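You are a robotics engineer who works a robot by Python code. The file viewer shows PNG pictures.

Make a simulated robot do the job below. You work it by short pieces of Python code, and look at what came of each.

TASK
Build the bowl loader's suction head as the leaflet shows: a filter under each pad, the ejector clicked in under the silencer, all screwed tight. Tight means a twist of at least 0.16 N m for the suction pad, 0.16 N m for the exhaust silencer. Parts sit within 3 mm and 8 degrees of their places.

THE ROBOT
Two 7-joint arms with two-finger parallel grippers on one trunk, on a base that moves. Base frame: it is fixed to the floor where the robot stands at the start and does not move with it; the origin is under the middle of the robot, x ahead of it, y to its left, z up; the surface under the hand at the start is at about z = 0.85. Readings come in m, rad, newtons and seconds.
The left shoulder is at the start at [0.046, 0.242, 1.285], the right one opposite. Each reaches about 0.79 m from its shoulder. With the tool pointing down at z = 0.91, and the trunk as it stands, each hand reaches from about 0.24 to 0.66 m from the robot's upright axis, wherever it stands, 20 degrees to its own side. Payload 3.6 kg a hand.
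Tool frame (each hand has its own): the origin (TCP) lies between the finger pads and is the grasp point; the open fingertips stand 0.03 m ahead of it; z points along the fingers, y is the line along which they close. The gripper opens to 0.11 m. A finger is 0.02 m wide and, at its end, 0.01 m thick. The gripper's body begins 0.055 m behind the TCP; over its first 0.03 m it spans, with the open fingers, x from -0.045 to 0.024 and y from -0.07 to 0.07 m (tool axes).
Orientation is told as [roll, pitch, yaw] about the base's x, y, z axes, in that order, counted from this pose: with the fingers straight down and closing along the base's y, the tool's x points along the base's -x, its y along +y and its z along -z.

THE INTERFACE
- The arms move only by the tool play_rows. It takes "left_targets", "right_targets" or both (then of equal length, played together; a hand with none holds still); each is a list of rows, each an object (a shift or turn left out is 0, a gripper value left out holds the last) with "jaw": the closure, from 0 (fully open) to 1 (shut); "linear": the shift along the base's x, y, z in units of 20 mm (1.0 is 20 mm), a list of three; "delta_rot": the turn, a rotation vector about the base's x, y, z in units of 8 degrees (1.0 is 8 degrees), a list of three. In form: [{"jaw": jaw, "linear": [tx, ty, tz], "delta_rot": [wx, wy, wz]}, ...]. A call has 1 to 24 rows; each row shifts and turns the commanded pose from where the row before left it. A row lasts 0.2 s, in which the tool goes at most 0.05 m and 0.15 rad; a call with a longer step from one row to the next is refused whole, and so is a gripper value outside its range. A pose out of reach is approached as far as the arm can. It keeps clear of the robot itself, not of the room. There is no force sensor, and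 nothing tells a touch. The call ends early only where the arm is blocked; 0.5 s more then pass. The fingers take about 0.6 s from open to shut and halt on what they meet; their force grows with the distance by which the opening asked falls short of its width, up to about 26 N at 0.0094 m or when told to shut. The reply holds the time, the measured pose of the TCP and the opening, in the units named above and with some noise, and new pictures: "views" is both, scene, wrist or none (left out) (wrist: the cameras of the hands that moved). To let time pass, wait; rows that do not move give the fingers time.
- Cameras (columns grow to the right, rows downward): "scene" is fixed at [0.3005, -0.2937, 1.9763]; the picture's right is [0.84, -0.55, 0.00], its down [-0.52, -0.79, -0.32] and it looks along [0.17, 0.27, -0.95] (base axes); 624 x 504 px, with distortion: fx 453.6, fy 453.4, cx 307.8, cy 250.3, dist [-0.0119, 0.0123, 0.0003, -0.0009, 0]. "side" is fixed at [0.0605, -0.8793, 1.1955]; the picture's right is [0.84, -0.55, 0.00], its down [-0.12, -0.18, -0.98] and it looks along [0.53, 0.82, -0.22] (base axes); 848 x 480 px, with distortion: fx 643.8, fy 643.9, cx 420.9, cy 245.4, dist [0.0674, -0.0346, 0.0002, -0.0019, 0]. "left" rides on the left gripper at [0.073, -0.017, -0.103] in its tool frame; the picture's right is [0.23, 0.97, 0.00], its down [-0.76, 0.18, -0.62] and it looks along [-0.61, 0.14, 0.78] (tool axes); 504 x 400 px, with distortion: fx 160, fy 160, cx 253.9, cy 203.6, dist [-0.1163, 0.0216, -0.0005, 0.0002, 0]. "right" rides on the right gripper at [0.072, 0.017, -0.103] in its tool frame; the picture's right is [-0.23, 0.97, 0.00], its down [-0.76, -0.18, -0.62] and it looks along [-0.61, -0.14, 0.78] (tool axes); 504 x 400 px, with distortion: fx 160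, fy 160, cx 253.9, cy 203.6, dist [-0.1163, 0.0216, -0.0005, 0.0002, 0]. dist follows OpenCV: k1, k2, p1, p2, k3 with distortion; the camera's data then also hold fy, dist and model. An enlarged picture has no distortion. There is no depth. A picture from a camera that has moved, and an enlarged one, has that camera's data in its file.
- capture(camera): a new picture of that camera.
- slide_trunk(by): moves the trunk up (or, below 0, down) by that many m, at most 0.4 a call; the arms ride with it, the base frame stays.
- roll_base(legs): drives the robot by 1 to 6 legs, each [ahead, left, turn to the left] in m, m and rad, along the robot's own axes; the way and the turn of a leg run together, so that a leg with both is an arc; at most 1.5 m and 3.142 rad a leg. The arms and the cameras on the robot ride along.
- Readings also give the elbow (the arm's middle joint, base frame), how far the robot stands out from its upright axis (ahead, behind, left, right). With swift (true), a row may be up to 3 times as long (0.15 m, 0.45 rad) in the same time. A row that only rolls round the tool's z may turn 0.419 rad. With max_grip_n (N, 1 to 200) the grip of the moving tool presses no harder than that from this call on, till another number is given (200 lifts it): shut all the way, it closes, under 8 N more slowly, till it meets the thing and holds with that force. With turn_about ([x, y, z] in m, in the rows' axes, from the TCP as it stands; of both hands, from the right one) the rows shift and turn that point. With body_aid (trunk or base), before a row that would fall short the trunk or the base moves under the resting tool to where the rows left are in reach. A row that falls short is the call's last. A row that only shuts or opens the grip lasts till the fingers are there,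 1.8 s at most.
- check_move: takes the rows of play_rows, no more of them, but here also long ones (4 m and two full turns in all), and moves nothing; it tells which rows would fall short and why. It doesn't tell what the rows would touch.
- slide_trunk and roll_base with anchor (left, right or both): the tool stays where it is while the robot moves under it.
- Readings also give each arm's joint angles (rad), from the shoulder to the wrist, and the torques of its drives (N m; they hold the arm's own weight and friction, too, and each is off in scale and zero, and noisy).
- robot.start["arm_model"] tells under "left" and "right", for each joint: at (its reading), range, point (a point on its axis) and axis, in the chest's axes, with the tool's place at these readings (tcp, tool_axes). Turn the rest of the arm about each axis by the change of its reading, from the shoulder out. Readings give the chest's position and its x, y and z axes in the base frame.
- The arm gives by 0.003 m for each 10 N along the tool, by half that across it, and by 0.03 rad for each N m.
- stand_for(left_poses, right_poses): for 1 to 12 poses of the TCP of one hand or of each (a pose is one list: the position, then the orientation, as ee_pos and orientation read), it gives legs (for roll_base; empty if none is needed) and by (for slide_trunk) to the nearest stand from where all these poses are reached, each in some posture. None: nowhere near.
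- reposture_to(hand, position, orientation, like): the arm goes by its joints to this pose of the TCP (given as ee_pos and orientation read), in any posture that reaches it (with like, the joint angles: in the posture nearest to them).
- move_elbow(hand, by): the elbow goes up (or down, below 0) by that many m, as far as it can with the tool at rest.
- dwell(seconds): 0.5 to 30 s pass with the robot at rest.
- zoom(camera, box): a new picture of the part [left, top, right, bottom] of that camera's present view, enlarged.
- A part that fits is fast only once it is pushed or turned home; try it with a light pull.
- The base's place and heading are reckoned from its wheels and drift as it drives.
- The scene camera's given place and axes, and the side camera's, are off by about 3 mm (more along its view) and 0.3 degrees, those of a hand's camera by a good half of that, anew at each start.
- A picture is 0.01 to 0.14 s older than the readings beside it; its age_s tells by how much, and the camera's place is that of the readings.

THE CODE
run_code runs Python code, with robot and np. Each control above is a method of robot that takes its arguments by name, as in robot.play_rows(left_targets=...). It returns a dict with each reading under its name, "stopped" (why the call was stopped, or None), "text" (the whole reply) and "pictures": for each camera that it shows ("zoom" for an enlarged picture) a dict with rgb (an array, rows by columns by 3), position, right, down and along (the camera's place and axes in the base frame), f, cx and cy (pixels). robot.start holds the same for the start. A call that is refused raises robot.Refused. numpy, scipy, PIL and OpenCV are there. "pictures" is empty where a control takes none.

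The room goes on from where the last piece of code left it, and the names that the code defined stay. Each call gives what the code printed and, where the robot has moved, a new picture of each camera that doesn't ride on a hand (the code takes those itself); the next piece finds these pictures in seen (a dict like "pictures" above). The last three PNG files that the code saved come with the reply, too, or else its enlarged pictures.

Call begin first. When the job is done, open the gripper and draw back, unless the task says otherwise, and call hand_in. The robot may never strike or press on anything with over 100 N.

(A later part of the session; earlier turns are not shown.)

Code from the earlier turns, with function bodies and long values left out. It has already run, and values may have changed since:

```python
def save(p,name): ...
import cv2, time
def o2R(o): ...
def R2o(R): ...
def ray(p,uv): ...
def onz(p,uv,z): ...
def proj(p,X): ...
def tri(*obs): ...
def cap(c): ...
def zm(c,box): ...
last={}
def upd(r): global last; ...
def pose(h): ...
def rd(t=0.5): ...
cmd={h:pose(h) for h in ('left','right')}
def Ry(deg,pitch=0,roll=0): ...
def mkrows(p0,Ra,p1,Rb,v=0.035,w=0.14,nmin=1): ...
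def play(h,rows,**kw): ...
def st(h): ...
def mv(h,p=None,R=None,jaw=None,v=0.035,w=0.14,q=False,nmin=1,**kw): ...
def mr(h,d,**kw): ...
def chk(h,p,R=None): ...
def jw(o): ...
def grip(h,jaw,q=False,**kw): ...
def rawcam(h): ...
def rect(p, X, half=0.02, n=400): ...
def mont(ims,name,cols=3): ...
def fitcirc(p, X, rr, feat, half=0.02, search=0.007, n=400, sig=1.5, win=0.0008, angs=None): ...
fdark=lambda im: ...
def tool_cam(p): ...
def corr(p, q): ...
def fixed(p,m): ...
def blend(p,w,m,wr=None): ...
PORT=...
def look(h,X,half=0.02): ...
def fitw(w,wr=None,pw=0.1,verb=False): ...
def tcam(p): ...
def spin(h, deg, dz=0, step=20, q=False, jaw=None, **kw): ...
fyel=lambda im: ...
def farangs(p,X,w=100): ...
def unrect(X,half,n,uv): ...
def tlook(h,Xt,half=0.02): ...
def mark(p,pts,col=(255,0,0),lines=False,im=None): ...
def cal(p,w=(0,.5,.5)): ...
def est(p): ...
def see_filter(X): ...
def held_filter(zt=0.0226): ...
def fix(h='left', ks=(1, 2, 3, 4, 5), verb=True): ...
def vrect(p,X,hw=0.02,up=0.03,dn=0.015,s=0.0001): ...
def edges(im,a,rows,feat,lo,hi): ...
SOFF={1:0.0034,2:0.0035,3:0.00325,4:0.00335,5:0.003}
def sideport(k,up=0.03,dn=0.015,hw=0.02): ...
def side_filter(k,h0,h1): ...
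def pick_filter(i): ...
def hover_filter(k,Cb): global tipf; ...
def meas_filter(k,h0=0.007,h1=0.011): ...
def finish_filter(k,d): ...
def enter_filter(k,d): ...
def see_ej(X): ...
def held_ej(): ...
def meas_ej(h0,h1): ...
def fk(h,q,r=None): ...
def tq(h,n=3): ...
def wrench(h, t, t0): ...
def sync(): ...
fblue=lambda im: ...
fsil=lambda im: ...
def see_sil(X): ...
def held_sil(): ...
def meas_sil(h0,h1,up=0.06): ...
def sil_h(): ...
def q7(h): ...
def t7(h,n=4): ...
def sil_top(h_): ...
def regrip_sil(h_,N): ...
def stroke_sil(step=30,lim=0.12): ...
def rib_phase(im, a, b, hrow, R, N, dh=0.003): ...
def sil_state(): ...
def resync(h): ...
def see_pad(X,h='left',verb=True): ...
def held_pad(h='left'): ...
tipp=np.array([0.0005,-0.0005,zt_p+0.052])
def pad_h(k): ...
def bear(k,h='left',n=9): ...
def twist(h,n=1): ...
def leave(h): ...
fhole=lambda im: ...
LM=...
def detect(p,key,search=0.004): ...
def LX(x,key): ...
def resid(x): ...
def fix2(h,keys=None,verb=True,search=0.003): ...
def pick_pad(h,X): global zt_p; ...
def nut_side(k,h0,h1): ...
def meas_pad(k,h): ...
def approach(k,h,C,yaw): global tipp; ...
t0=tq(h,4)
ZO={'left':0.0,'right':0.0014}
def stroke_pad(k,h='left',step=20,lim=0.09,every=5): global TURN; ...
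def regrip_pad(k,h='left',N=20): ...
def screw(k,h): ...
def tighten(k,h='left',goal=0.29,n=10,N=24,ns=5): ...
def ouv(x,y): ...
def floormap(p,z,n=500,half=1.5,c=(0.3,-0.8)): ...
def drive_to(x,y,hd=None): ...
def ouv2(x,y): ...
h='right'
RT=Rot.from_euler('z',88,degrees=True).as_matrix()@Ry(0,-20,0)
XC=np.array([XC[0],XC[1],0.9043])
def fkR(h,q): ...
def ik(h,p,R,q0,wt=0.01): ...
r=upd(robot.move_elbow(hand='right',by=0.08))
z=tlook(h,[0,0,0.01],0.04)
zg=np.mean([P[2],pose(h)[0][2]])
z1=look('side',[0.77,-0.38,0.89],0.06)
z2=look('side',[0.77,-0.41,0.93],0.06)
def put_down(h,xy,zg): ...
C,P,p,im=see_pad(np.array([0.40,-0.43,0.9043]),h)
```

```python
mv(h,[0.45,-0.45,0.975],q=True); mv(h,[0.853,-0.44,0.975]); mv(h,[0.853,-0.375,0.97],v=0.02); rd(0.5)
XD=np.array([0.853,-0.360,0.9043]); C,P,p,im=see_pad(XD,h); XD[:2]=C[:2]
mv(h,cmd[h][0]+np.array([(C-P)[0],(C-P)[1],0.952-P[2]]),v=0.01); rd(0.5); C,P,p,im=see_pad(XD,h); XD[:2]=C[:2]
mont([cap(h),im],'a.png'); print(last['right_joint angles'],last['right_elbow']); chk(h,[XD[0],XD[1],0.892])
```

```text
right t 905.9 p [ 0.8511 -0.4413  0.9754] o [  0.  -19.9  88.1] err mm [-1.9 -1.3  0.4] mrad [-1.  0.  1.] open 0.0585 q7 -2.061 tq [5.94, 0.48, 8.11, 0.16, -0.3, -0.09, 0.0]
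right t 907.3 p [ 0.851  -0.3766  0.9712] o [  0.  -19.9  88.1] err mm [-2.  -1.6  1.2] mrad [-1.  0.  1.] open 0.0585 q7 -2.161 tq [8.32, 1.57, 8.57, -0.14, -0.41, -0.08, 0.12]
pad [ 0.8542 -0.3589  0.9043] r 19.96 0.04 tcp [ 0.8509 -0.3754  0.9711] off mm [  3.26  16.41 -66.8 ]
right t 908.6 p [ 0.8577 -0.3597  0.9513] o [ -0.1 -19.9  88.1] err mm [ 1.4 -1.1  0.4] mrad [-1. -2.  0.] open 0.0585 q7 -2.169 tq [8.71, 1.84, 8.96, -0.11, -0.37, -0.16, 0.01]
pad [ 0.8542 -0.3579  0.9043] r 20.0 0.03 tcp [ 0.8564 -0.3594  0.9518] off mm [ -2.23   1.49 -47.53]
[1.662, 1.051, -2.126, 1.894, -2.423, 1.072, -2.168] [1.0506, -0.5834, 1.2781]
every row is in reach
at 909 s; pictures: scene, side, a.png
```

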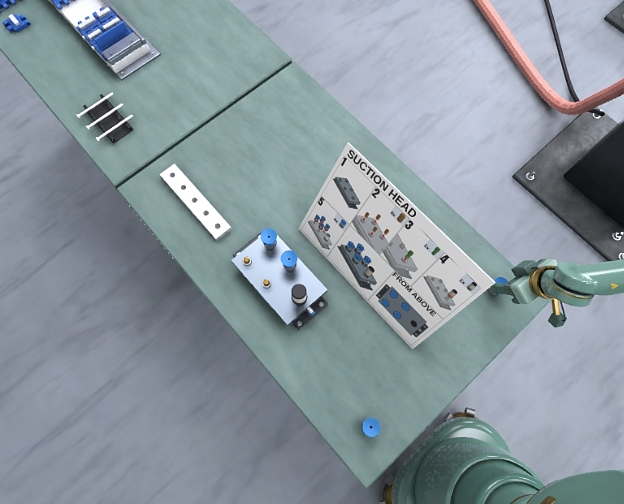

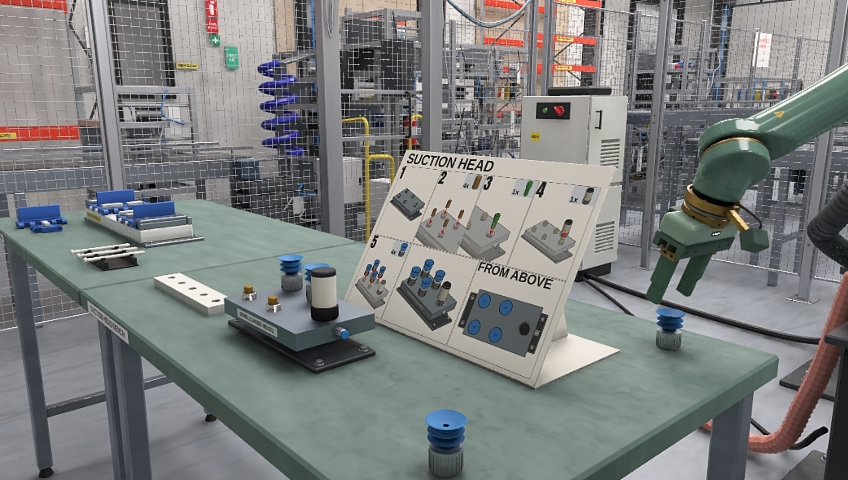

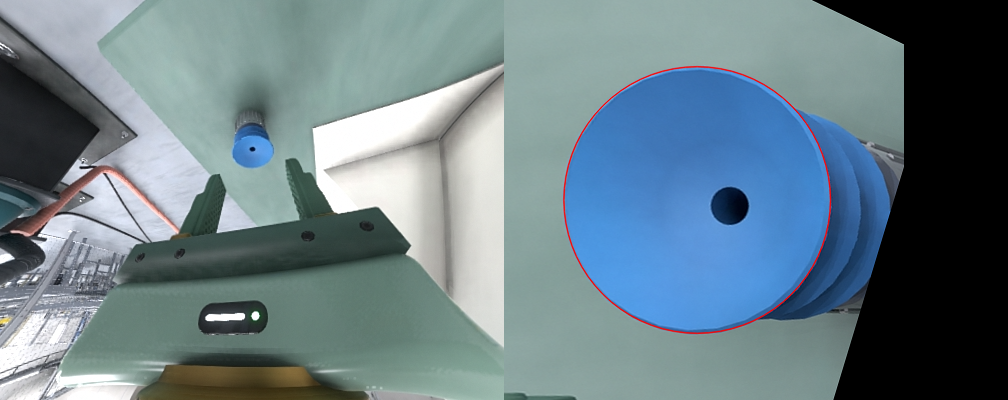

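```python
mv(h,cmd[h][0]+np.array([(C-P)[0]*.7,(C-P)[1]*.7,0.892-P[2]]),v=0.01); rd(0.5)
z=tlook(h,[0,0,0.01],0.04); P,R=est(cal(z)); print('est',P,XD-P)
assert abs(P[2]-0.892)<0.003 and np.linalg.norm((XD-P)[:2])<0.003
grip(h,1.0,max_grip_n=10,q=True); grip(h,1.0,max_grip_n=20); zg=np.mean([P[2],pose(h)[0][2]])
assert 0.035<last['right_opening']<0.039
mr(h,[0,0,0.015],v=0.006,q=True); mv(h,[0.85,-0.435,0.945],v=0.02); mv(h,[0.62,-0.44,0.945],v=0.03,q=True)
put_down(h,(0.50,-0.42),zg)
C,P,p,im=see_pad(np.array([0.50,-0.42,0.9043]),h); save(p,'a.png')
```

```text
right t 910.8 p [ 0.8529 -0.3595  0.8897] o [  0.  -19.9  88.1] err mm [-1.8 -2.  -1.4] mrad [-1.  0.  1.] open 0.0585 q7 -2.058 tq [9.14, 2.03, 8.43, -0.49, -0.14, -0.07, -0.04]
est [ 0.8523 -0.3584  0.8898] [0.0019 0.0005 0.0145]
right t 913.2 p [ 0.8527 -0.3599  0.8898] o [ -0.1 -19.9  88.1] err mm [-2.  -2.4 -1.3] mrad [-1. -2.  0.] open 0.0372 q7 -2.059 tq [9.3, 2.5, 7.68, -0.43, -0.19, -0.02, 0.01]
right t 915.6 p [ 0.8483 -0.4364  0.9448] o [ -0.1 -19.9  88.1] err mm [-1.7 -1.4 -0.2] mrad [-1. -2.  0.] open 0.0372 q7 -1.991 tq [7.19, 1.39, 7.57, 0.9, -0.3, -0.1, -0.03]
right t 919.4 p [ 0.5017 -0.4213  0.9452] o [  0.  -19.9  88.1] err mm [ 1.7 -1.3  0.2] mrad [-1.  0.  1.] open 0.0372 q7 -1.751 tq [10.82, 0.96, 8.51, -0.75, -0.49, 0.01, -0.06]
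0.0063 [-1.4  1.7 -2.2]
0.0066 [-0.7  0.6 -0.8]
0.0043 [-1.1  1.4 -1.6]
0.0016 [ 0.2  0.6 -0.3]
0.001 [-1.4  0.4 -1.6]
0.001 [-1.1 -1.4 -3.4]
right t 934.5 p [ 0.501  -0.4248  0.9556] o [  0.1 -19.8  88.2] err mm [1.  0.2 1.1] mrad [-3.  1.  3.] open 0.058 q7 -1.744 tq [11.28, 0.75, 8.59, -0.29, -0.26, 0.05, -0.06]
pad [ 0.5    -0.4204  0.9043] r 19.92 0.03 tcp [ 0.5    -0.4251  0.9553] off mm [  0.05   4.63 -50.95]
at 935 s; pictures: scene, side, a.png
```

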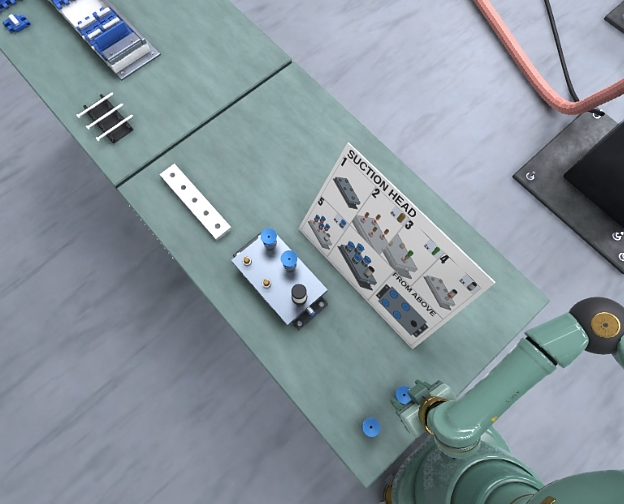

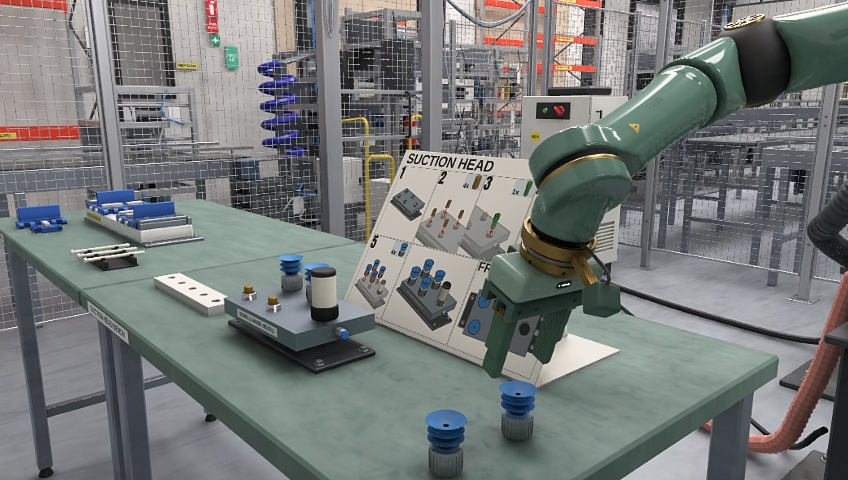

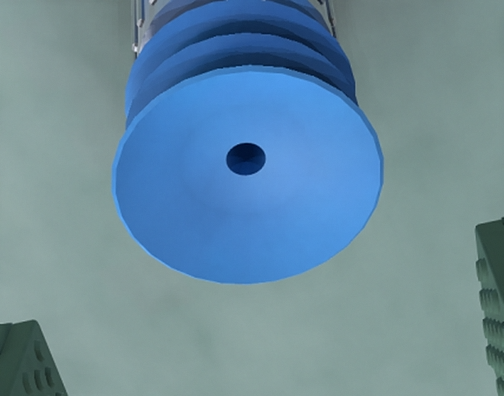

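```python
mv(h,[0.52,-0.46,1.05],v=0.03,q=True); mv(h,[0.68,-0.46,1.22],Ry(67),jaw=0.0); print(last['right_joint angles'],last['stands out'])
r=drive_to(-0.08,-0.90)
assert not r['stopped']
r=upd(robot.roll_base(legs=[[0,0,-last['robot x, y, heading'][2]-0.03]])); print(r['stopped'],r['robot x, y, heading']); sync()
assert not r['stopped']
r=drive_to(-0.10,-0.35)
rd(0.5); p=cap(h); pl=cap('left')
mont([cv2.resize(q['rgb'][::-1,::-1],None,fx=1.5,fy=1.5) for q in (pl,p)],'a.png')
```

```text
right t 938.1 p [ 0.6818 -0.4612  1.2213] o [ 0.3 -0.2 67.1] err mm [ 1.8 -1.2  1.3] mrad [5. 3. 2.] open 0.1101 q7 -1.981 tq [10.0, 0.15, 7.49, -3.73, -0.1, 0.11, -0.06]
[1.997, 0.698, -1.573, 2.0, -1.916, 2.035, -1.981] [0.445, 0.326, 0.539, 0.481]
None [-0.0756, -0.897, 1.685]
None [-0.0765, -0.8955, -0.01]
None [-0.0963, -0.3639, -0.018]
at 952 s; pictures: scene, side, a.png
```

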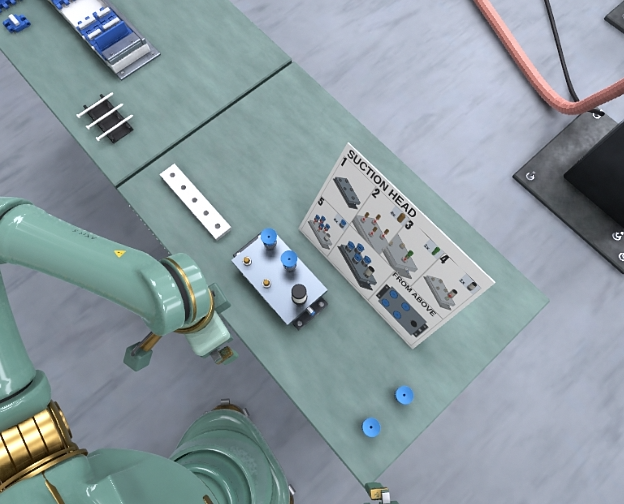

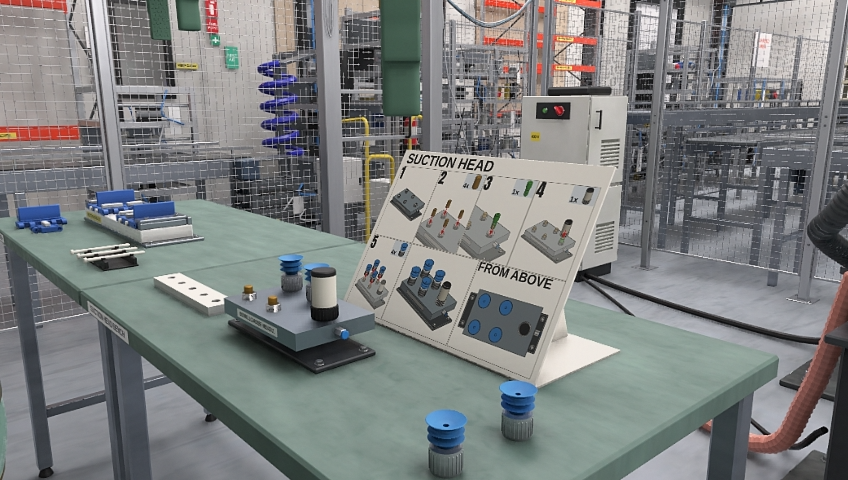

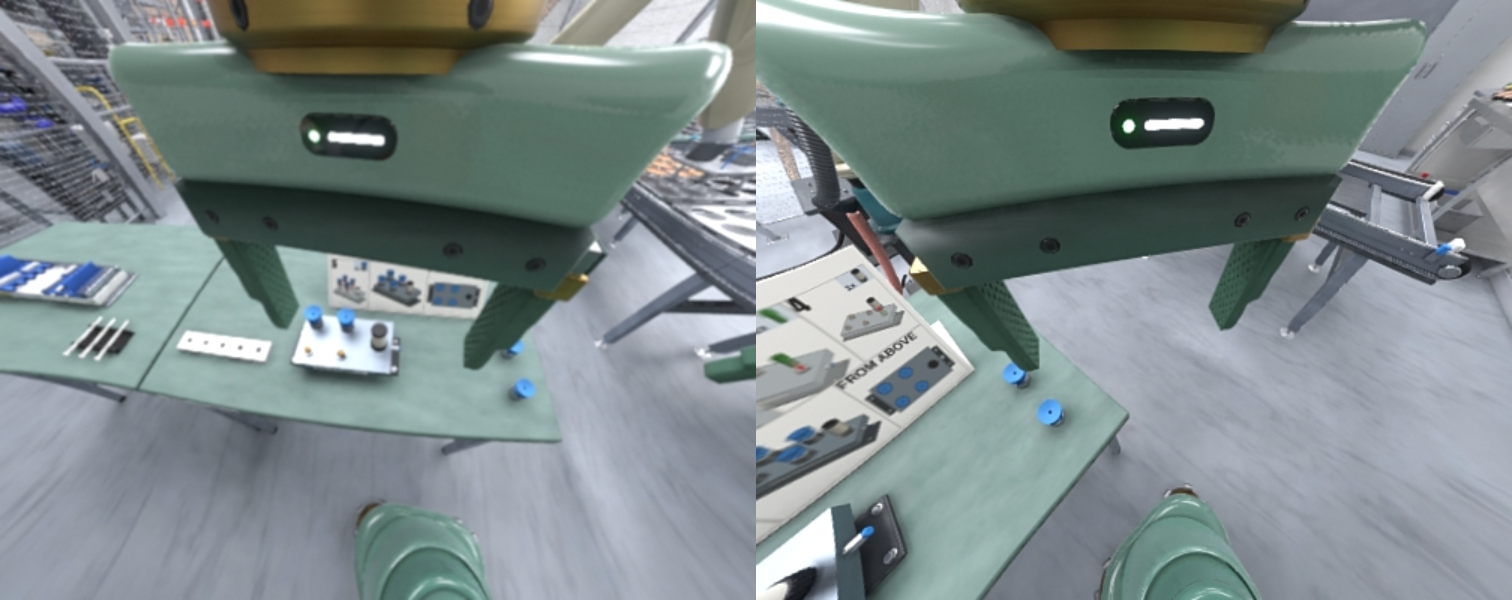

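```python
a1=onz(pl,ouv(314,315),0.957); a2=onz(pl,ouv(379,330),0.974); a3=onz(p,ouv(1130-756,415),0.852); a4=onz(pl,ouv(561,440),0.851)
print(a1,PORT[2],a2,PORT[5],a3,a4)
def rigid2(A,B):
    A=np.array(A)[:,:2];B=np.array(B)[:,:2]; a=A-A.mean(0); b=B-B.mean(0)
    th=np.arctan2((a[:,0]*b[:,1]-a[:,1]*b[:,0]).sum(),(a*b).sum()); R=np.array([[np.cos(th),-np.sin(th)],[np.sin(th),np.cos(th)]])
    t=B.mean(0)-R@A.mean(0); print('angle',np.degrees(th),'t',t,'res mm',np.round((A@R.T+t-B)*1000,2).tolist()); return R,t
R2,t2=rigid2([PORT[2],PORT[5],[0.308,-0.514,0],[0.308,-0.514,0]],[a1,a2,a3,a4])
g=R2@np.array([-0.06,-0.03])+t2; r=drive_to(*g); assert not r['stopped']
g=R2@np.array([-0.005,-0.03])+t2; r=drive_to(*g); print(r['text'])
```

```text
[0.4429 0.044  0.957 ] [0.4293 0.072  0.9152] [ 0.4273 -0.1062  0.974 ] [ 0.4144 -0.0846  0.9152] [ 0.3009 -0.5323  0.852 ] [ 0.3094 -0.531   0.851 ]
angle -1.8531124955764073 t [ 0.0138 -0.0096] res mm [[2.27, 4.49], [-1.99, -1.31], [4.12, -0.96], [-4.39, -2.22]]
None [-0.0467, -0.0369, -0.017]
None [0.0022, -0.041, -0.027]
t: 956.0
left_ee_pos: [0.3557, 0.1941, 1.2971]
left_orientation: [-0.004, -0.008, -0.015]
left_opening: 0.1095
left_joint angles: [2.744, 0.869, -2.197, 2.065, 2.859, -1.871, 1.566]
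left_joint torques: [8.41, -6.74, 5.15, -3.91, 0.09, 0.3, 0.06]
left_elbow: [0.174, 0.4224, 1.4697]
right_ee_pos: [0.3898, -0.1961, 1.2201]
right_orientation: [0.003, -0.004, -0.544]
right_opening: 0.1101
right_joint angles: [1.998, 0.698, -1.576, 2.0, -1.916, 2.037, -1.983]
right_joint torques: [9.1, 0.49, 8.6, -3.48, -0.16, -0.09, 0.09]
right_elbow: [0.2864, -0.464, 1.3753]
trunk travel left (down, up): [-0.4, 0.363]
robot x, y, heading: [0.0022, -0.041, -0.027]
stands out: [0.444, 0.298, 0.539, 0.48]
chest position: [0.032, -0.0402, 1.287]
chest axes: [[0.9972, -0.0189, -0.072], [0.0189, 0.9998, 0.0], [0.072, -0.0014, 0.9974]]
at 956 s; pictures: scene, side
```

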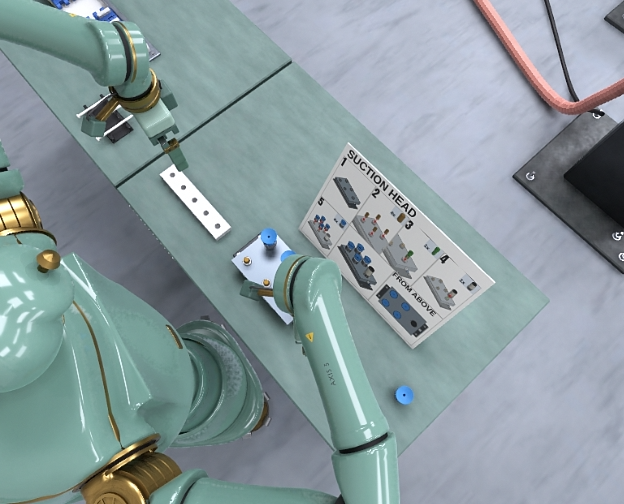

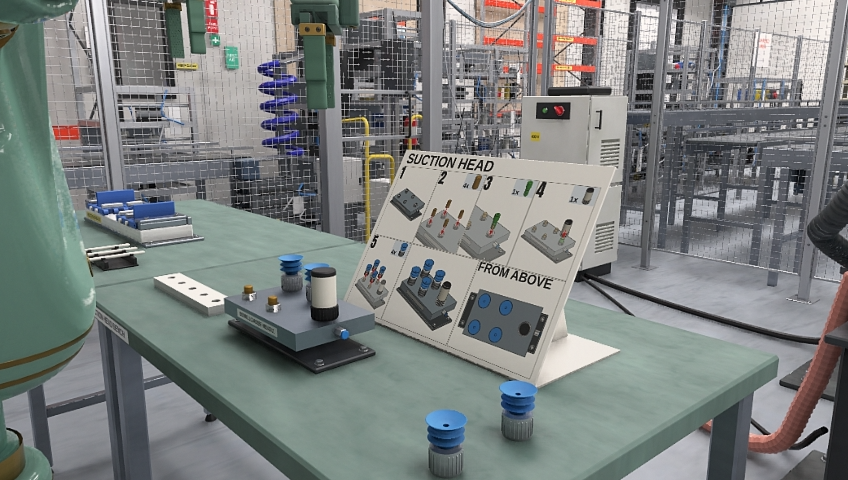

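```python
PORT0={k:v.copy() for k,v in PORT.items()}; LM0=dict(LM)
def sideport(k,up=0.03,dn=0.015,hw=0.02):
    X=PORT0[k]; z_=look('side',X+[0,0,(up-dn)/2-0.004],max(0.02,(up+dn)/2+0.002,hw))
    d=X[:2]-z_['position'][:2]; d/=np.linalg.norm(d); e=np.array([d[1],-d[0],0])
    return vrect(z_,X+e*SOFF[k]+[0,0,-0.0045],hw,up,dn)
def apply2(R2,t2):
    for k in PORT0: PORT[k]=np.r_[R2@PORT0[k][:2]+t2,PORT0[k][2]]
    for key in LM0: LM[key]=(np.r_[R2@LM0[key][0][:2]+t2,LM0[key][0][2]],)+LM0[key][1:]
cmd['left']=(pose('left')[0],Ry(-1)); cmd['right']=(pose('right')[0],o2R(last['right_orientation']))
mv('left',[0.38,0.36,1.22],Ry(0))
apply2(R2,t2)
mv(h,[0.42,-0.02,1.06],Ry(-30)); rd(0.5)
A=[];B=[];ims=[]
for key in ('h2','h4','f1','f3'):
    p=cal(look(h,LM[key][0],0.03)); X,rr,f,half=LM[key]
    C,r,res,im=fitcirc(p,X+[0,0,ZO[h]],rr,f,half=0.022,search=0.012,win=0.0005,angs=farangs(p,X,88) if key[0]=='f' else None); ims.append(im); print(key,C,r,res); A.append(LM0[key][0]); B.append(C)
R2,t2=rigid2(A,B); mont(ims,'a.png',cols=4)
```

```text
left t 957.6 p [0.3801 0.3609 1.2175] o [-0.4 -0.3  0.1] err mm [ 0.1  0.9 -2.5] mrad [-7. -5.  2.] open 0.1095 q7 1.396 tq [8.21, -10.48, 6.39, -1.29, 0.18, 0.15, 0.06]
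right t 959.5 p [ 0.4212 -0.0177  1.0588] o [ -0.2  -0.1 -30.3] err mm [ 1.2  2.3 -1.2] mrad [-4.  1. -5.] open 0.1101 q7 -1.693 tq [11.19, 1.3, 9.41, -1.15, -0.08, -0.03, 0.09]
h2 [0.4478 0.0507 0.9529] 0.002927763441670204 1.6960665381479227e-05
h4 [ 0.4562 -0.0236  0.9529] 0.002935877993953841 1.83616942780508e-05
f1 [0.3744 0.0429 0.9252] 0.006365479738441661 2.1150828794841627e-05
f3 [ 0.3828 -0.0312  0.9252] 0.0064311872245747985 3.439517373449042e-05
angle -1.7444270119977512 t [ 0.0167 -0.0081] res mm [[0.19, 0.13], [0.1, -0.06], [-0.18, 0.19], [-0.1, -0.26]]
at 960 s; pictures: scene, side, a.png
```

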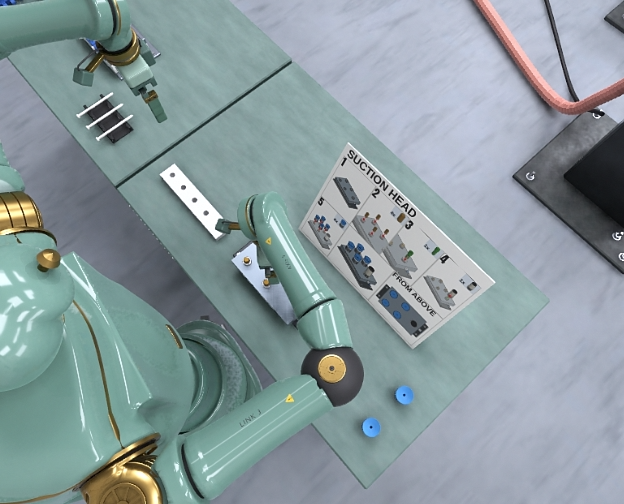

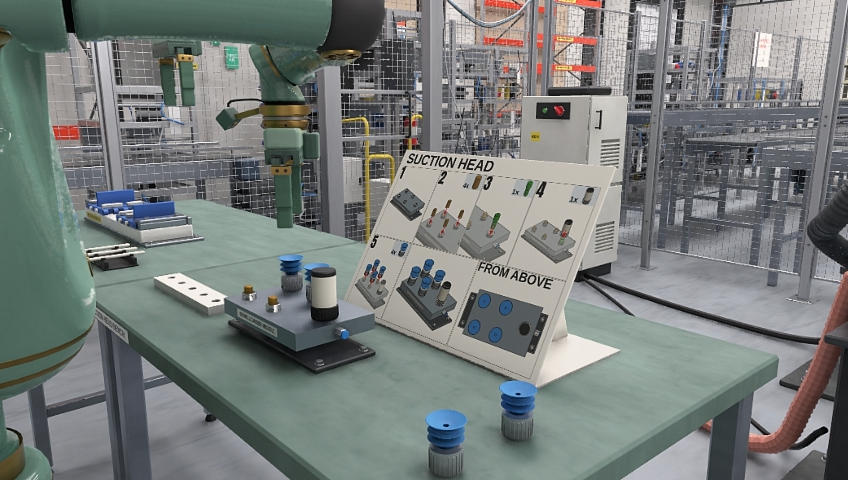

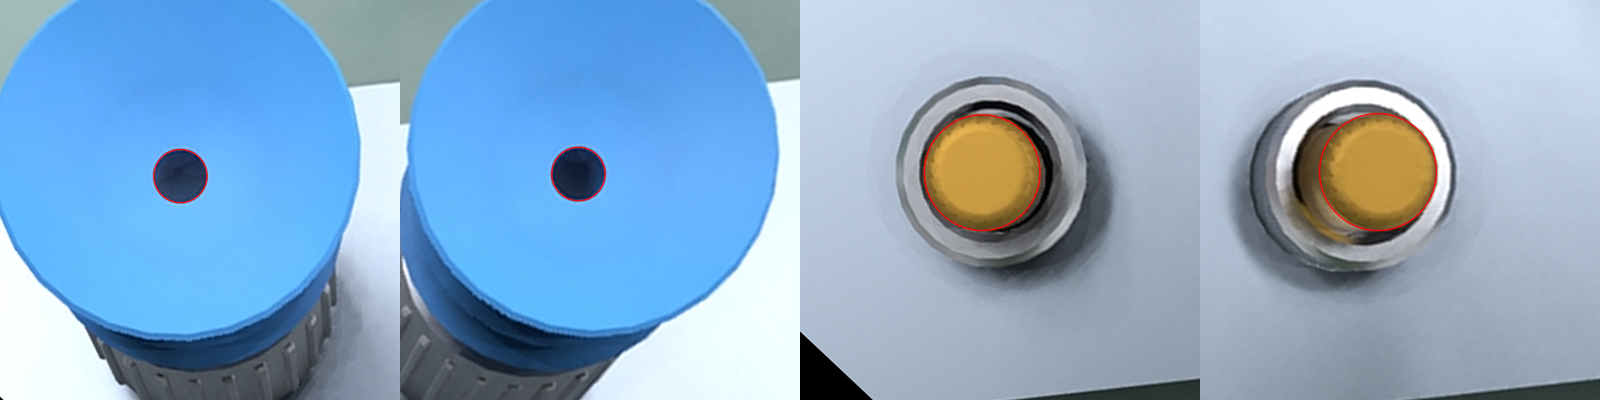

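```python
apply2(R2,t2); A=[];B=[]
for p_,y in [([0.42,-0.02,1.03],-80),([0.41,-0.02,1.03],-140),([0.43,-0.01,1.03],-70),([0.43,-0.02,1.03],0)]:
    mv(h,p_,Ry(y),q=True); rd(0.5)
    for key in ('h2','h4','f1','f3'):
        p=cal(look(h,LM[key][0],0.022)); p['position']=p['position']-[0,0,ZO[h]]
        C,r,res,im,ok=detect(p,key)
        if ok: A.append(LM0[key][0]); B.append(C)
R2,t2=rigid2(A,B); apply2(R2,t2); fix2(h); print(PORT)
XE=np.r_[R2@onz(seen['scene'],(404,395),0.90)[:2]+t2,0.9043]; XF=np.r_[R2@onz(seen['scene'],(371,427),0.90)[:2]+t2,0.9043]; print(XE,XF)
mv(h,[0.44,-0.2,1.06],Ry(-40),q=True); mv(h,[XF[0],XF[1],1.03],Ry(-60),jaw=jw(0.06),q=True); mv(h,[XF[0],XF[1],0.97],v=0.02); rd(0.5)
C,P,p,im=see_pad(XF,h); mont([cap(h),im],'a.png'); print(last['right_joint angles']); chk(h,[XF[0],XF[1],0.892])
```

```text
angle -1.7378880711075757 t [ 0.0173 -0.0076] res mm [[0.11, -0.76], [0.01, -0.75], [-0.06, -0.64], [-0.07, -0.7], [-0.68, 0.29], [-0.74, 0.34], [-0.59, 0.39], [-0.48, 0.33], [0.37, 0.19], [0.36, 0.12], [0.24, 0.22], [0.35, 0.07], [0.57, 0.29], [0.31, 0.4], [0.28, 0.2]]
fix ['p1', 'p3', 'h4', 's', 'f1', 'f3'] shift [ 0.34  0.31 -0.84 -0.12  0.25  0.79] rms 0.05 P [ 0.4301 -0.02    1.028 ]
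{1: array([0.375 , 0.0432, 0.9152]), 2: array([0.4486, 0.0514, 0.9152]), 3: array([ 0.3834, -0.0313,  0.9152]), 4: array([ 0.4569, -0.0231,  0.9152]), 5: array([ 0.429 , -0.1047,  0.9152])}
[ 0.4983 -0.4194  0.9043] [ 0.3959 -0.4306  0.9043]
right t 974.7 p [ 0.398  -0.4311  0.97  ] o [ -0.1   0.  -60.2] err mm [ 2.1 -0.5  0. ] mrad [-0.  1. -4.] open 0.0602 q7 -1.862 tq [7.86, 2.88, 8.98, -0.4, -0.17, 0.03, 0.09]
pad [ 0.3926 -0.4356  0.9043] r 19.86 0.04 tcp [ 0.3971 -0.4306  0.9708] off mm [ -4.51  -4.99 -66.52]
[1.51, 1.255, -1.815, 1.894, -2.159, 1.463, -1.861]
every row is in reach
at 975 s; pictures: scene, side, a.png
```

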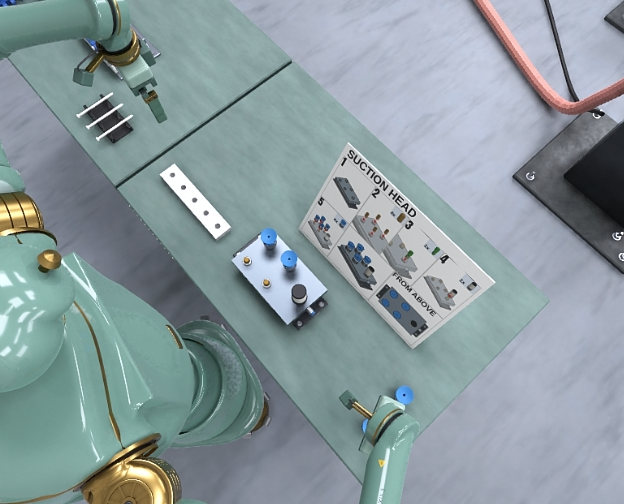

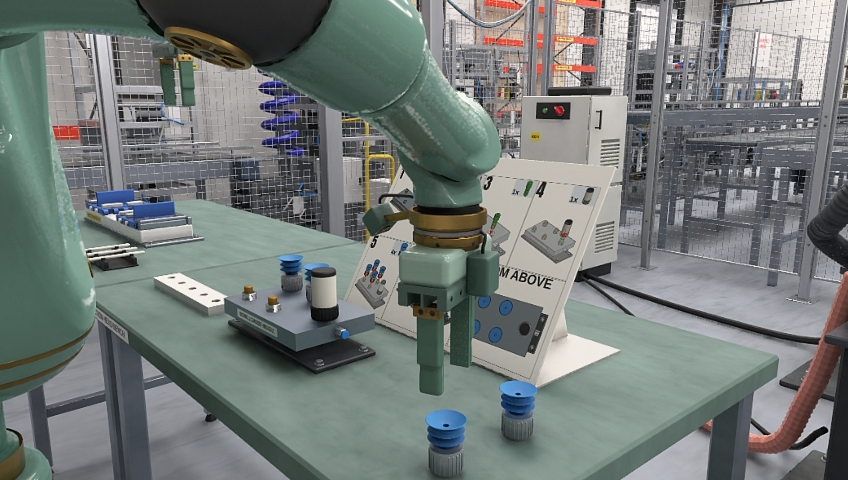

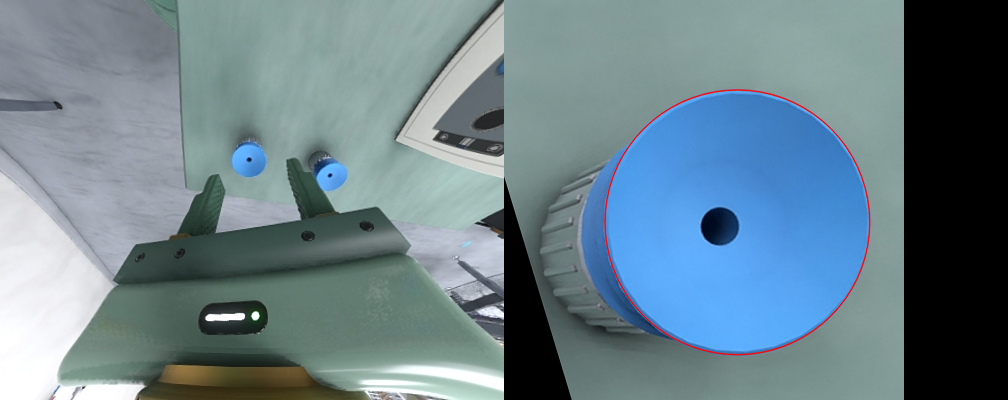

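```python
XF[:2]=C[:2]; C,Ch=pick_pad(h,XF); C=C+[0.0005,0,0]
mv(h,[0.41,-0.40,1.05],q=True); mv(h,[0.40,-0.17,1.05],Ry(-20),q=True)
k=1; d=approach(k,h,C,6)
mont([sideport(k,up=0.075,hw=0.03)[0],look(h,PORT[k],0.03)],'a.png')
```

```text
pad [ 0.3926 -0.4355  0.9043] r 19.87 0.03 tcp [ 0.3971 -0.4306  0.9708] off mm [ -4.53  -4.87 -66.52]
pad [ 0.3918 -0.4358  0.9043] r 19.9 0.04 tcp [ 0.3916 -0.4351  0.9461] off mm [  0.17  -0.77 -41.78]
pad [ 0.3927 -0.4353  0.9043] r 19.87 0.04 tcp [ 0.3928 -0.4347  0.8928] off mm [-0.08 -0.6  11.47]
right t 980.6 p [ 0.3933 -0.4344  0.8931] o [ -0.2   0.  -60.2] err mm [ 1.8  1.6 -1.1] mrad [-1.  3. -3.] open 0.0373 q7 -1.789 tq [8.0, 2.74, 8.26, -0.66, -0.02, -0.03, 0.02]
held rim [ -0.4788  -0.2761 -11.4742] 19.83 hole [ 0.0829 -0.1627 -5.9742] 2.96
held rim [ -0.4694  -0.262  -11.4742] 19.84 hole [ 0.0797 -0.1534 -5.9742] 2.96
fix ['f3'] shift [ 0.08 -0.14  0.09 -0.16 -0.1  -0.02] rms 0.0 P [0.3753 0.0456 1.0145]
tip-port [ 0.17  2.09 58.76] expected side offset -0.52
fix ['p3', 'f3'] shift [-0.28  0.59 -0.49  0.47  0.33  0.07] rms 0.02 P [0.3748 0.0441 0.9729]
tip-port [-0.28  0.63 17.18] expected side offset -0.47
right t 991.5 p [0.3753 0.043  0.9736] o [-0.1  0.2  6.2] err mm [0.4 1.2 0.4] mrad [-1.  4.  3.] open 0.0372 q7 -2.121 tq [10.84, 0.45, 9.19, -0.49, -0.02, 0.07, -0.02]
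at 992 s; pictures: scene, side, a.png
```

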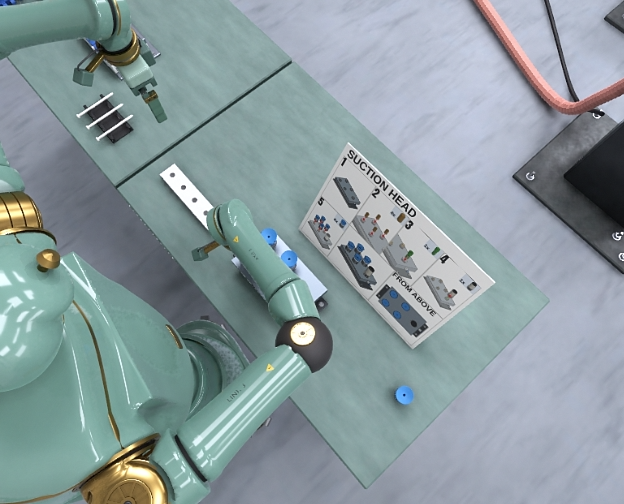

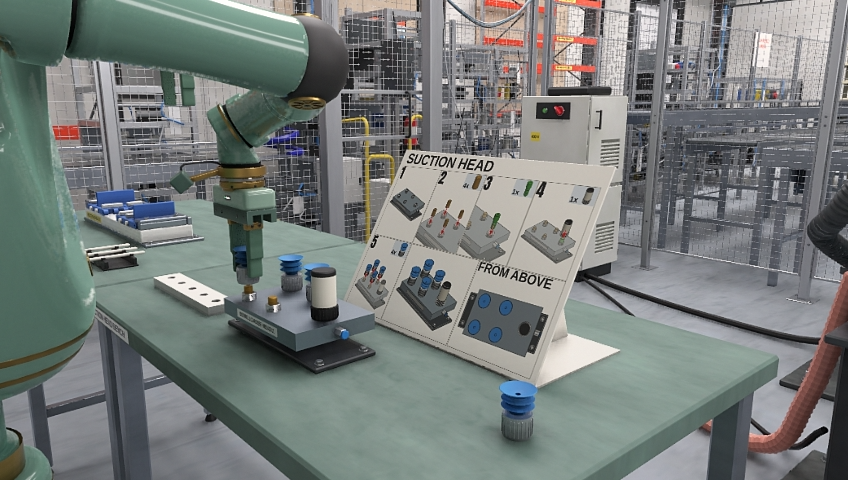

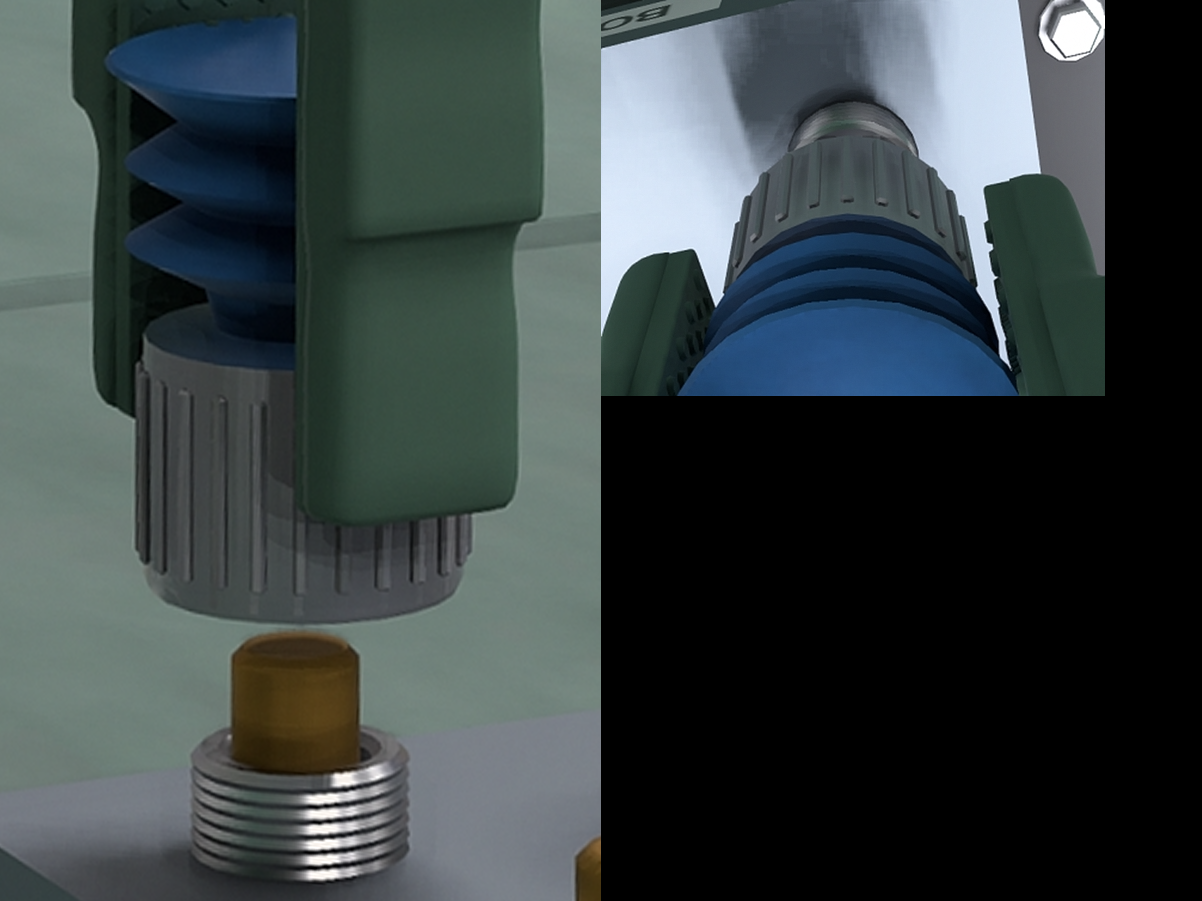

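```python
def meas_pad2(k,h):
    try: d=meas_pad(k,h)
    except Exception as ex:
        P,R=est(cal(look(h,PORT[k]))); d=P+R@tipp-PORT[k]-[0,0,ZO[h]]; print('readings only',d*1000)
    im,a,b,e=sideport(k,up=0.075,hw=0.03); f=im.astype(float); m=(f[...,2]-f[...,0]>25)&(f[...,2]>1.5*f[...,0])&(f[...,2]>1.15*f[...,1])
    m=cv2.morphologyEx(m.astype(np.uint8),cv2.MORPH_OPEN,np.ones((3,3),np.uint8))>0
    m[:,a<-0.025]=False; m[abs(b-(d[2]+0.052))>0.005]=False
    c=np.where(m.any(0))[0][0]; s=a[c]+0.0199; zz=b[np.where(m[:,c+2])[0]].mean()-0.0525
    e=R2@e[:2]; ty=cmd[h][1][:2,1]; dd=np.linalg.solve(np.array([ty,e]),[ty@d[:2],s])
    print('side',round(s*1000,2),'z',round(zz*1000,1),'combined',np.round(dd*1000,2)); return np.r_[dd,zz],im
def land(k,h):
    global t0
    d,im=meas_pad2(k,h); assert np.linalg.norm(d[:2])<0.002
    mr(h,[-d[0]*.7,-d[1]*.7,0.0025-d[2]],v=0.0025,q=True); t0=tq(h,4); d,im0=meas_pad2(k,h)
    assert np.linalg.norm(d[:2])<0.0017
    mr(h,[-d[0]*.6,-d[1]*.6,0],q=True)
    ims=bear(k,h); held_pad(h); mont([im0,ims[-1]],'a.png')
land(k,h)
```

```text
fix ['f3'] shift [-0.29  0.61 -0.47  0.5   0.34  0.07] rms 0.01 P [0.3748 0.0441 0.9729]
tip-port [-0.29  0.64 17.19] expected side offset -0.48
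side 0.5 z 16.3 combined [0.8  0.76]
fix ['p3', 'f3'] shift [-0.03  0.18 -0.14  0.17  0.05  0.05] rms 0.01 P [0.3752 0.0429 0.9585]
tip-port [ 0.1  -0.5   2.78] expected side offset 0.25
side 0.9 z 2.2 combined [ 0.8  -0.43]
cmd z 0.9579 p [0.3772 0.0436 0.9572] W [-0.08  0.21  0.4  -0.16 -0.03  0.03] h [0.25, None]
cmd z 0.9564 p [0.3747 0.0441 0.9558] W [ 0.49  0.73 -0.17 -0.2   0.09  0.04] h [-0.15, None]
cmd z 0.9549 p [0.3747 0.0428 0.9551] W [-0.51 -0.76 -1.7   0.04 -0.11 -0.  ] h [-1.65, None]
cmd z 0.9534 p [0.3759 0.042  0.953 ] W [-0.39  1.08  0.71 -0.21 -0.05 -0.01] h [-3.0, None]
cmd z 0.9519 p [0.3748 0.0434 0.9526] W [-0.01 -0.32  0.76 -0.17  0.12  0.  ] h [-4.25, None]
cmd z 0.9504 p [0.3756 0.043  0.9516] W [-1.05 -1.38 -2.55 -0.13 -0.09  0.01] h [-5.15, None]
cmd z 0.9489 p [0.3756 0.043  0.9515] W [-0.55 -1.06 -9.25 -0.11 -0.02 -0.01] h [-5.15, None]
held rim [ -0.4714  -0.0863 -11.4742] 19.73 hole [ 0.2053 -0.0558 -5.9742] 2.95
at 1007 s; pictures: scene, side, a.png
```

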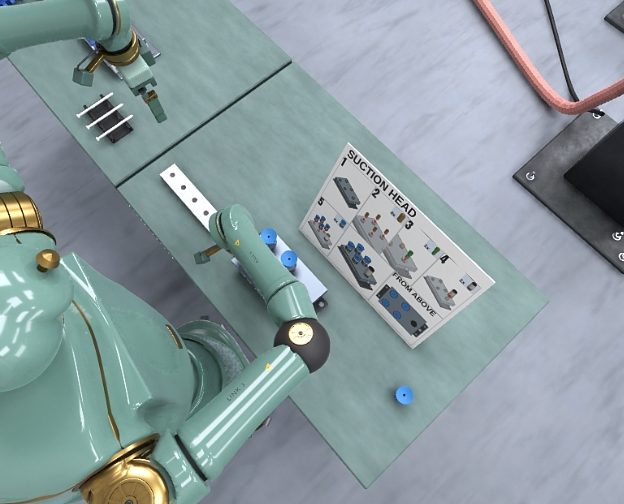

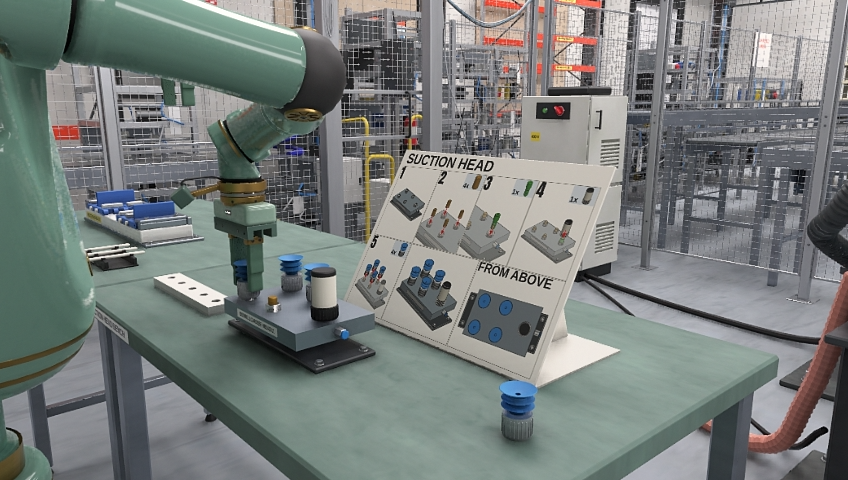

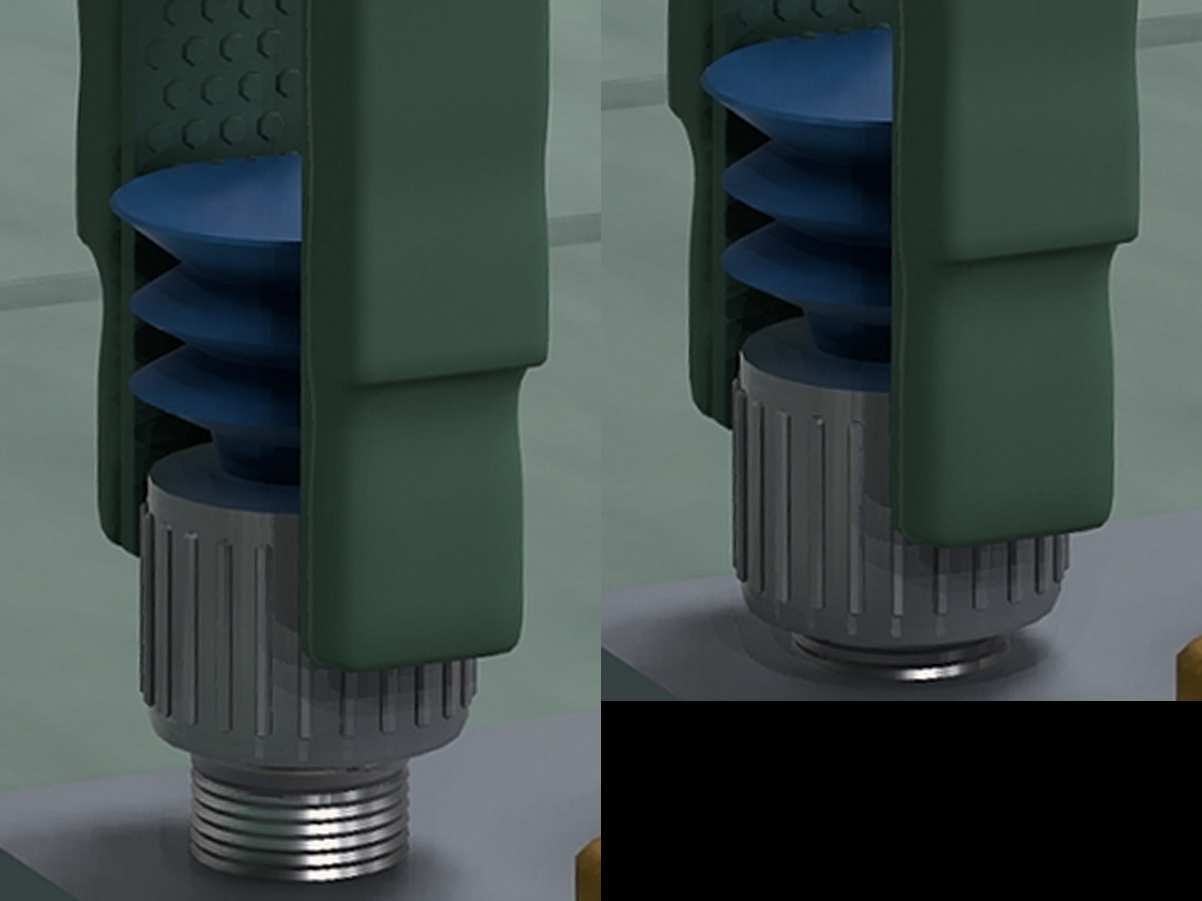

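```python
mr(h,[0,0,0.001],q=True); TURN=0
print(screw(k,h)); h_,im=pad_h(k); print(h_); save({'rgb':im},'a.png')
```

```text
q7 -0.543 twist [0.03, -0.01, 0.06, 0.03, 0.06] h [None, -5.5]
q7 1.208 twist [0.06, 0.03, 0.05, -0.01, 0.05] h [-5.8, -5.75]
turned 280 total 280
regrip off [ 1.36  0.66 12.18]
regrip off [ 0.35  0.1  12.29]
open 0.0373 h [-6.35, None]
q7 -0.668 twist [0.05, -0.09, -0.07, -0.0, 0.01] h [None, -6.6]
q7 0.993 twist [-0.09, 0.07, -0.04, -0.01, -0.04] h [-7.1, None]
q7 2.557 twist [-0.07, 0.07, 0.01, -0.01, -0.06] h [None, -7.5]
turned 300 total 580
regrip off [ 0.62  0.56 10.45]
regrip off [-0.56 -0.03 10.69]
open 0.0375 h [-7.65, None]
q7 -0.695 twist [-0.05, -0.0, -0.08, -0.03, 0.01] h [None, -7.85]
q7 0.976 twist [0.04, 0.05, 0.05, 0.01, -0.01] h [-8.35, None]
q7 2.553 twist [0.03, -0.03, 0.01, 0.02, 0.02] h [None, -8.7]
turned 300 total 880
regrip off [-0.97 -0.27  9.73]
regrip off [1.25 0.13 8.67]
regrip off [-0.54  0.31 10.14]
open 0.0376 h [-8.9, None]
q7 -0.703 twist [-0.04, 0.07, -0.04, -0.1, -0.03] h [None, -9.0]
q7 0.953 twist [-0.02, -0.03, 0.01, 0.06, 0.29] h [-9.6, None]
twist up [0.35 0.27 0.3  0.29 0.25 0.28] q7 0.953
turned 200 total 1080
True
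[-9.6, None]
at 1126 s; pictures: scene, side, a.png
```

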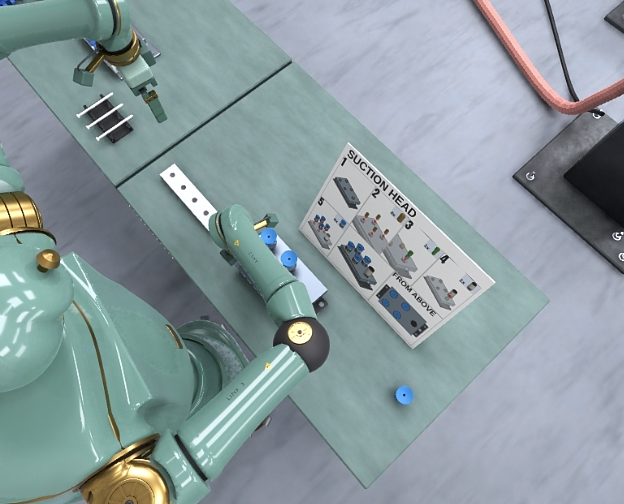

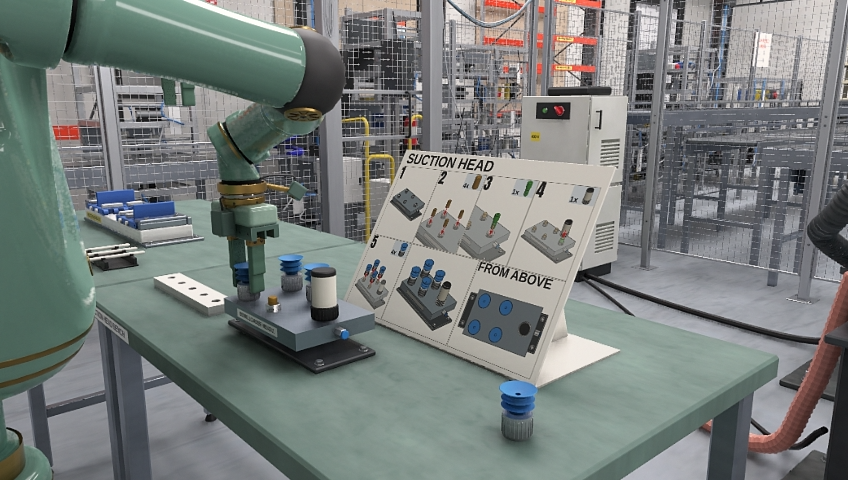

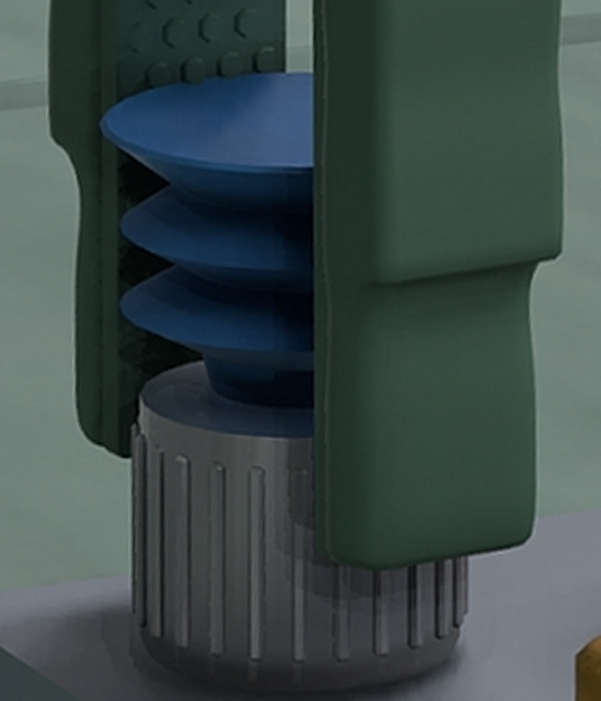

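```python
print(tighten(k,h,goal=0.28,n=3,ns=6))
leave(h); DONE=[4,2,1]
LM['h1']=(np.r_[PORT[1][:2],LM['h4'][0][2]],)+LM['h4'][1:]; del LM['p1'],LM['f1']
spin(h,np.degrees(q7(h)+1.6),q=True); print(np.degrees(R2o(cmd[h][1])))
mv(h,[0.40,0.0,1.06],Ry(-30),q=True); mv(h,[0.44,-0.2,1.06],Ry(-40),q=True)
XE=XE+[-0.0033,-0.005,0]
mv(h,[XE[0],XE[1],1.03],Ry(-55),jaw=jw(0.06),q=True); mv(h,[XE[0],XE[1],0.97],v=0.02); rd(0.5)
C,P,p,im=see_pad(XE,h); mont([cap(h),im],'a.png'); print(last['right_joint angles']); chk(h,[XE[0],XE[1],0.892])
```

```text
q7 0.991 twist [0.54 0.43 0.48 0.49 0.49 0.46] 0.482
True
free t7 [0.03 0.01 0.02]
[  0.       0.     -24.1901]
right t 1141.6 p [ 0.4965 -0.4251  0.9687] o [  0.    0.2 -54.9] err mm [ 1.5 -0.7 -1.3] mrad [3. 2. 2.] open 0.0606 q7 -2.07 tq [11.49, 0.1, 9.09, -2.34, -0.16, 0.0, -0.01]
pad [ 0.495  -0.4243  0.9043] r 19.76 0.04 tcp [ 0.4961 -0.4251  0.9686] off mm [ -1.05   0.76 -64.35]
[1.765, 0.916, -2.159, 1.466, -1.787, 1.283, -2.07]
every row is in reach
at 1142 s; pictures: scene, side, a.png
```

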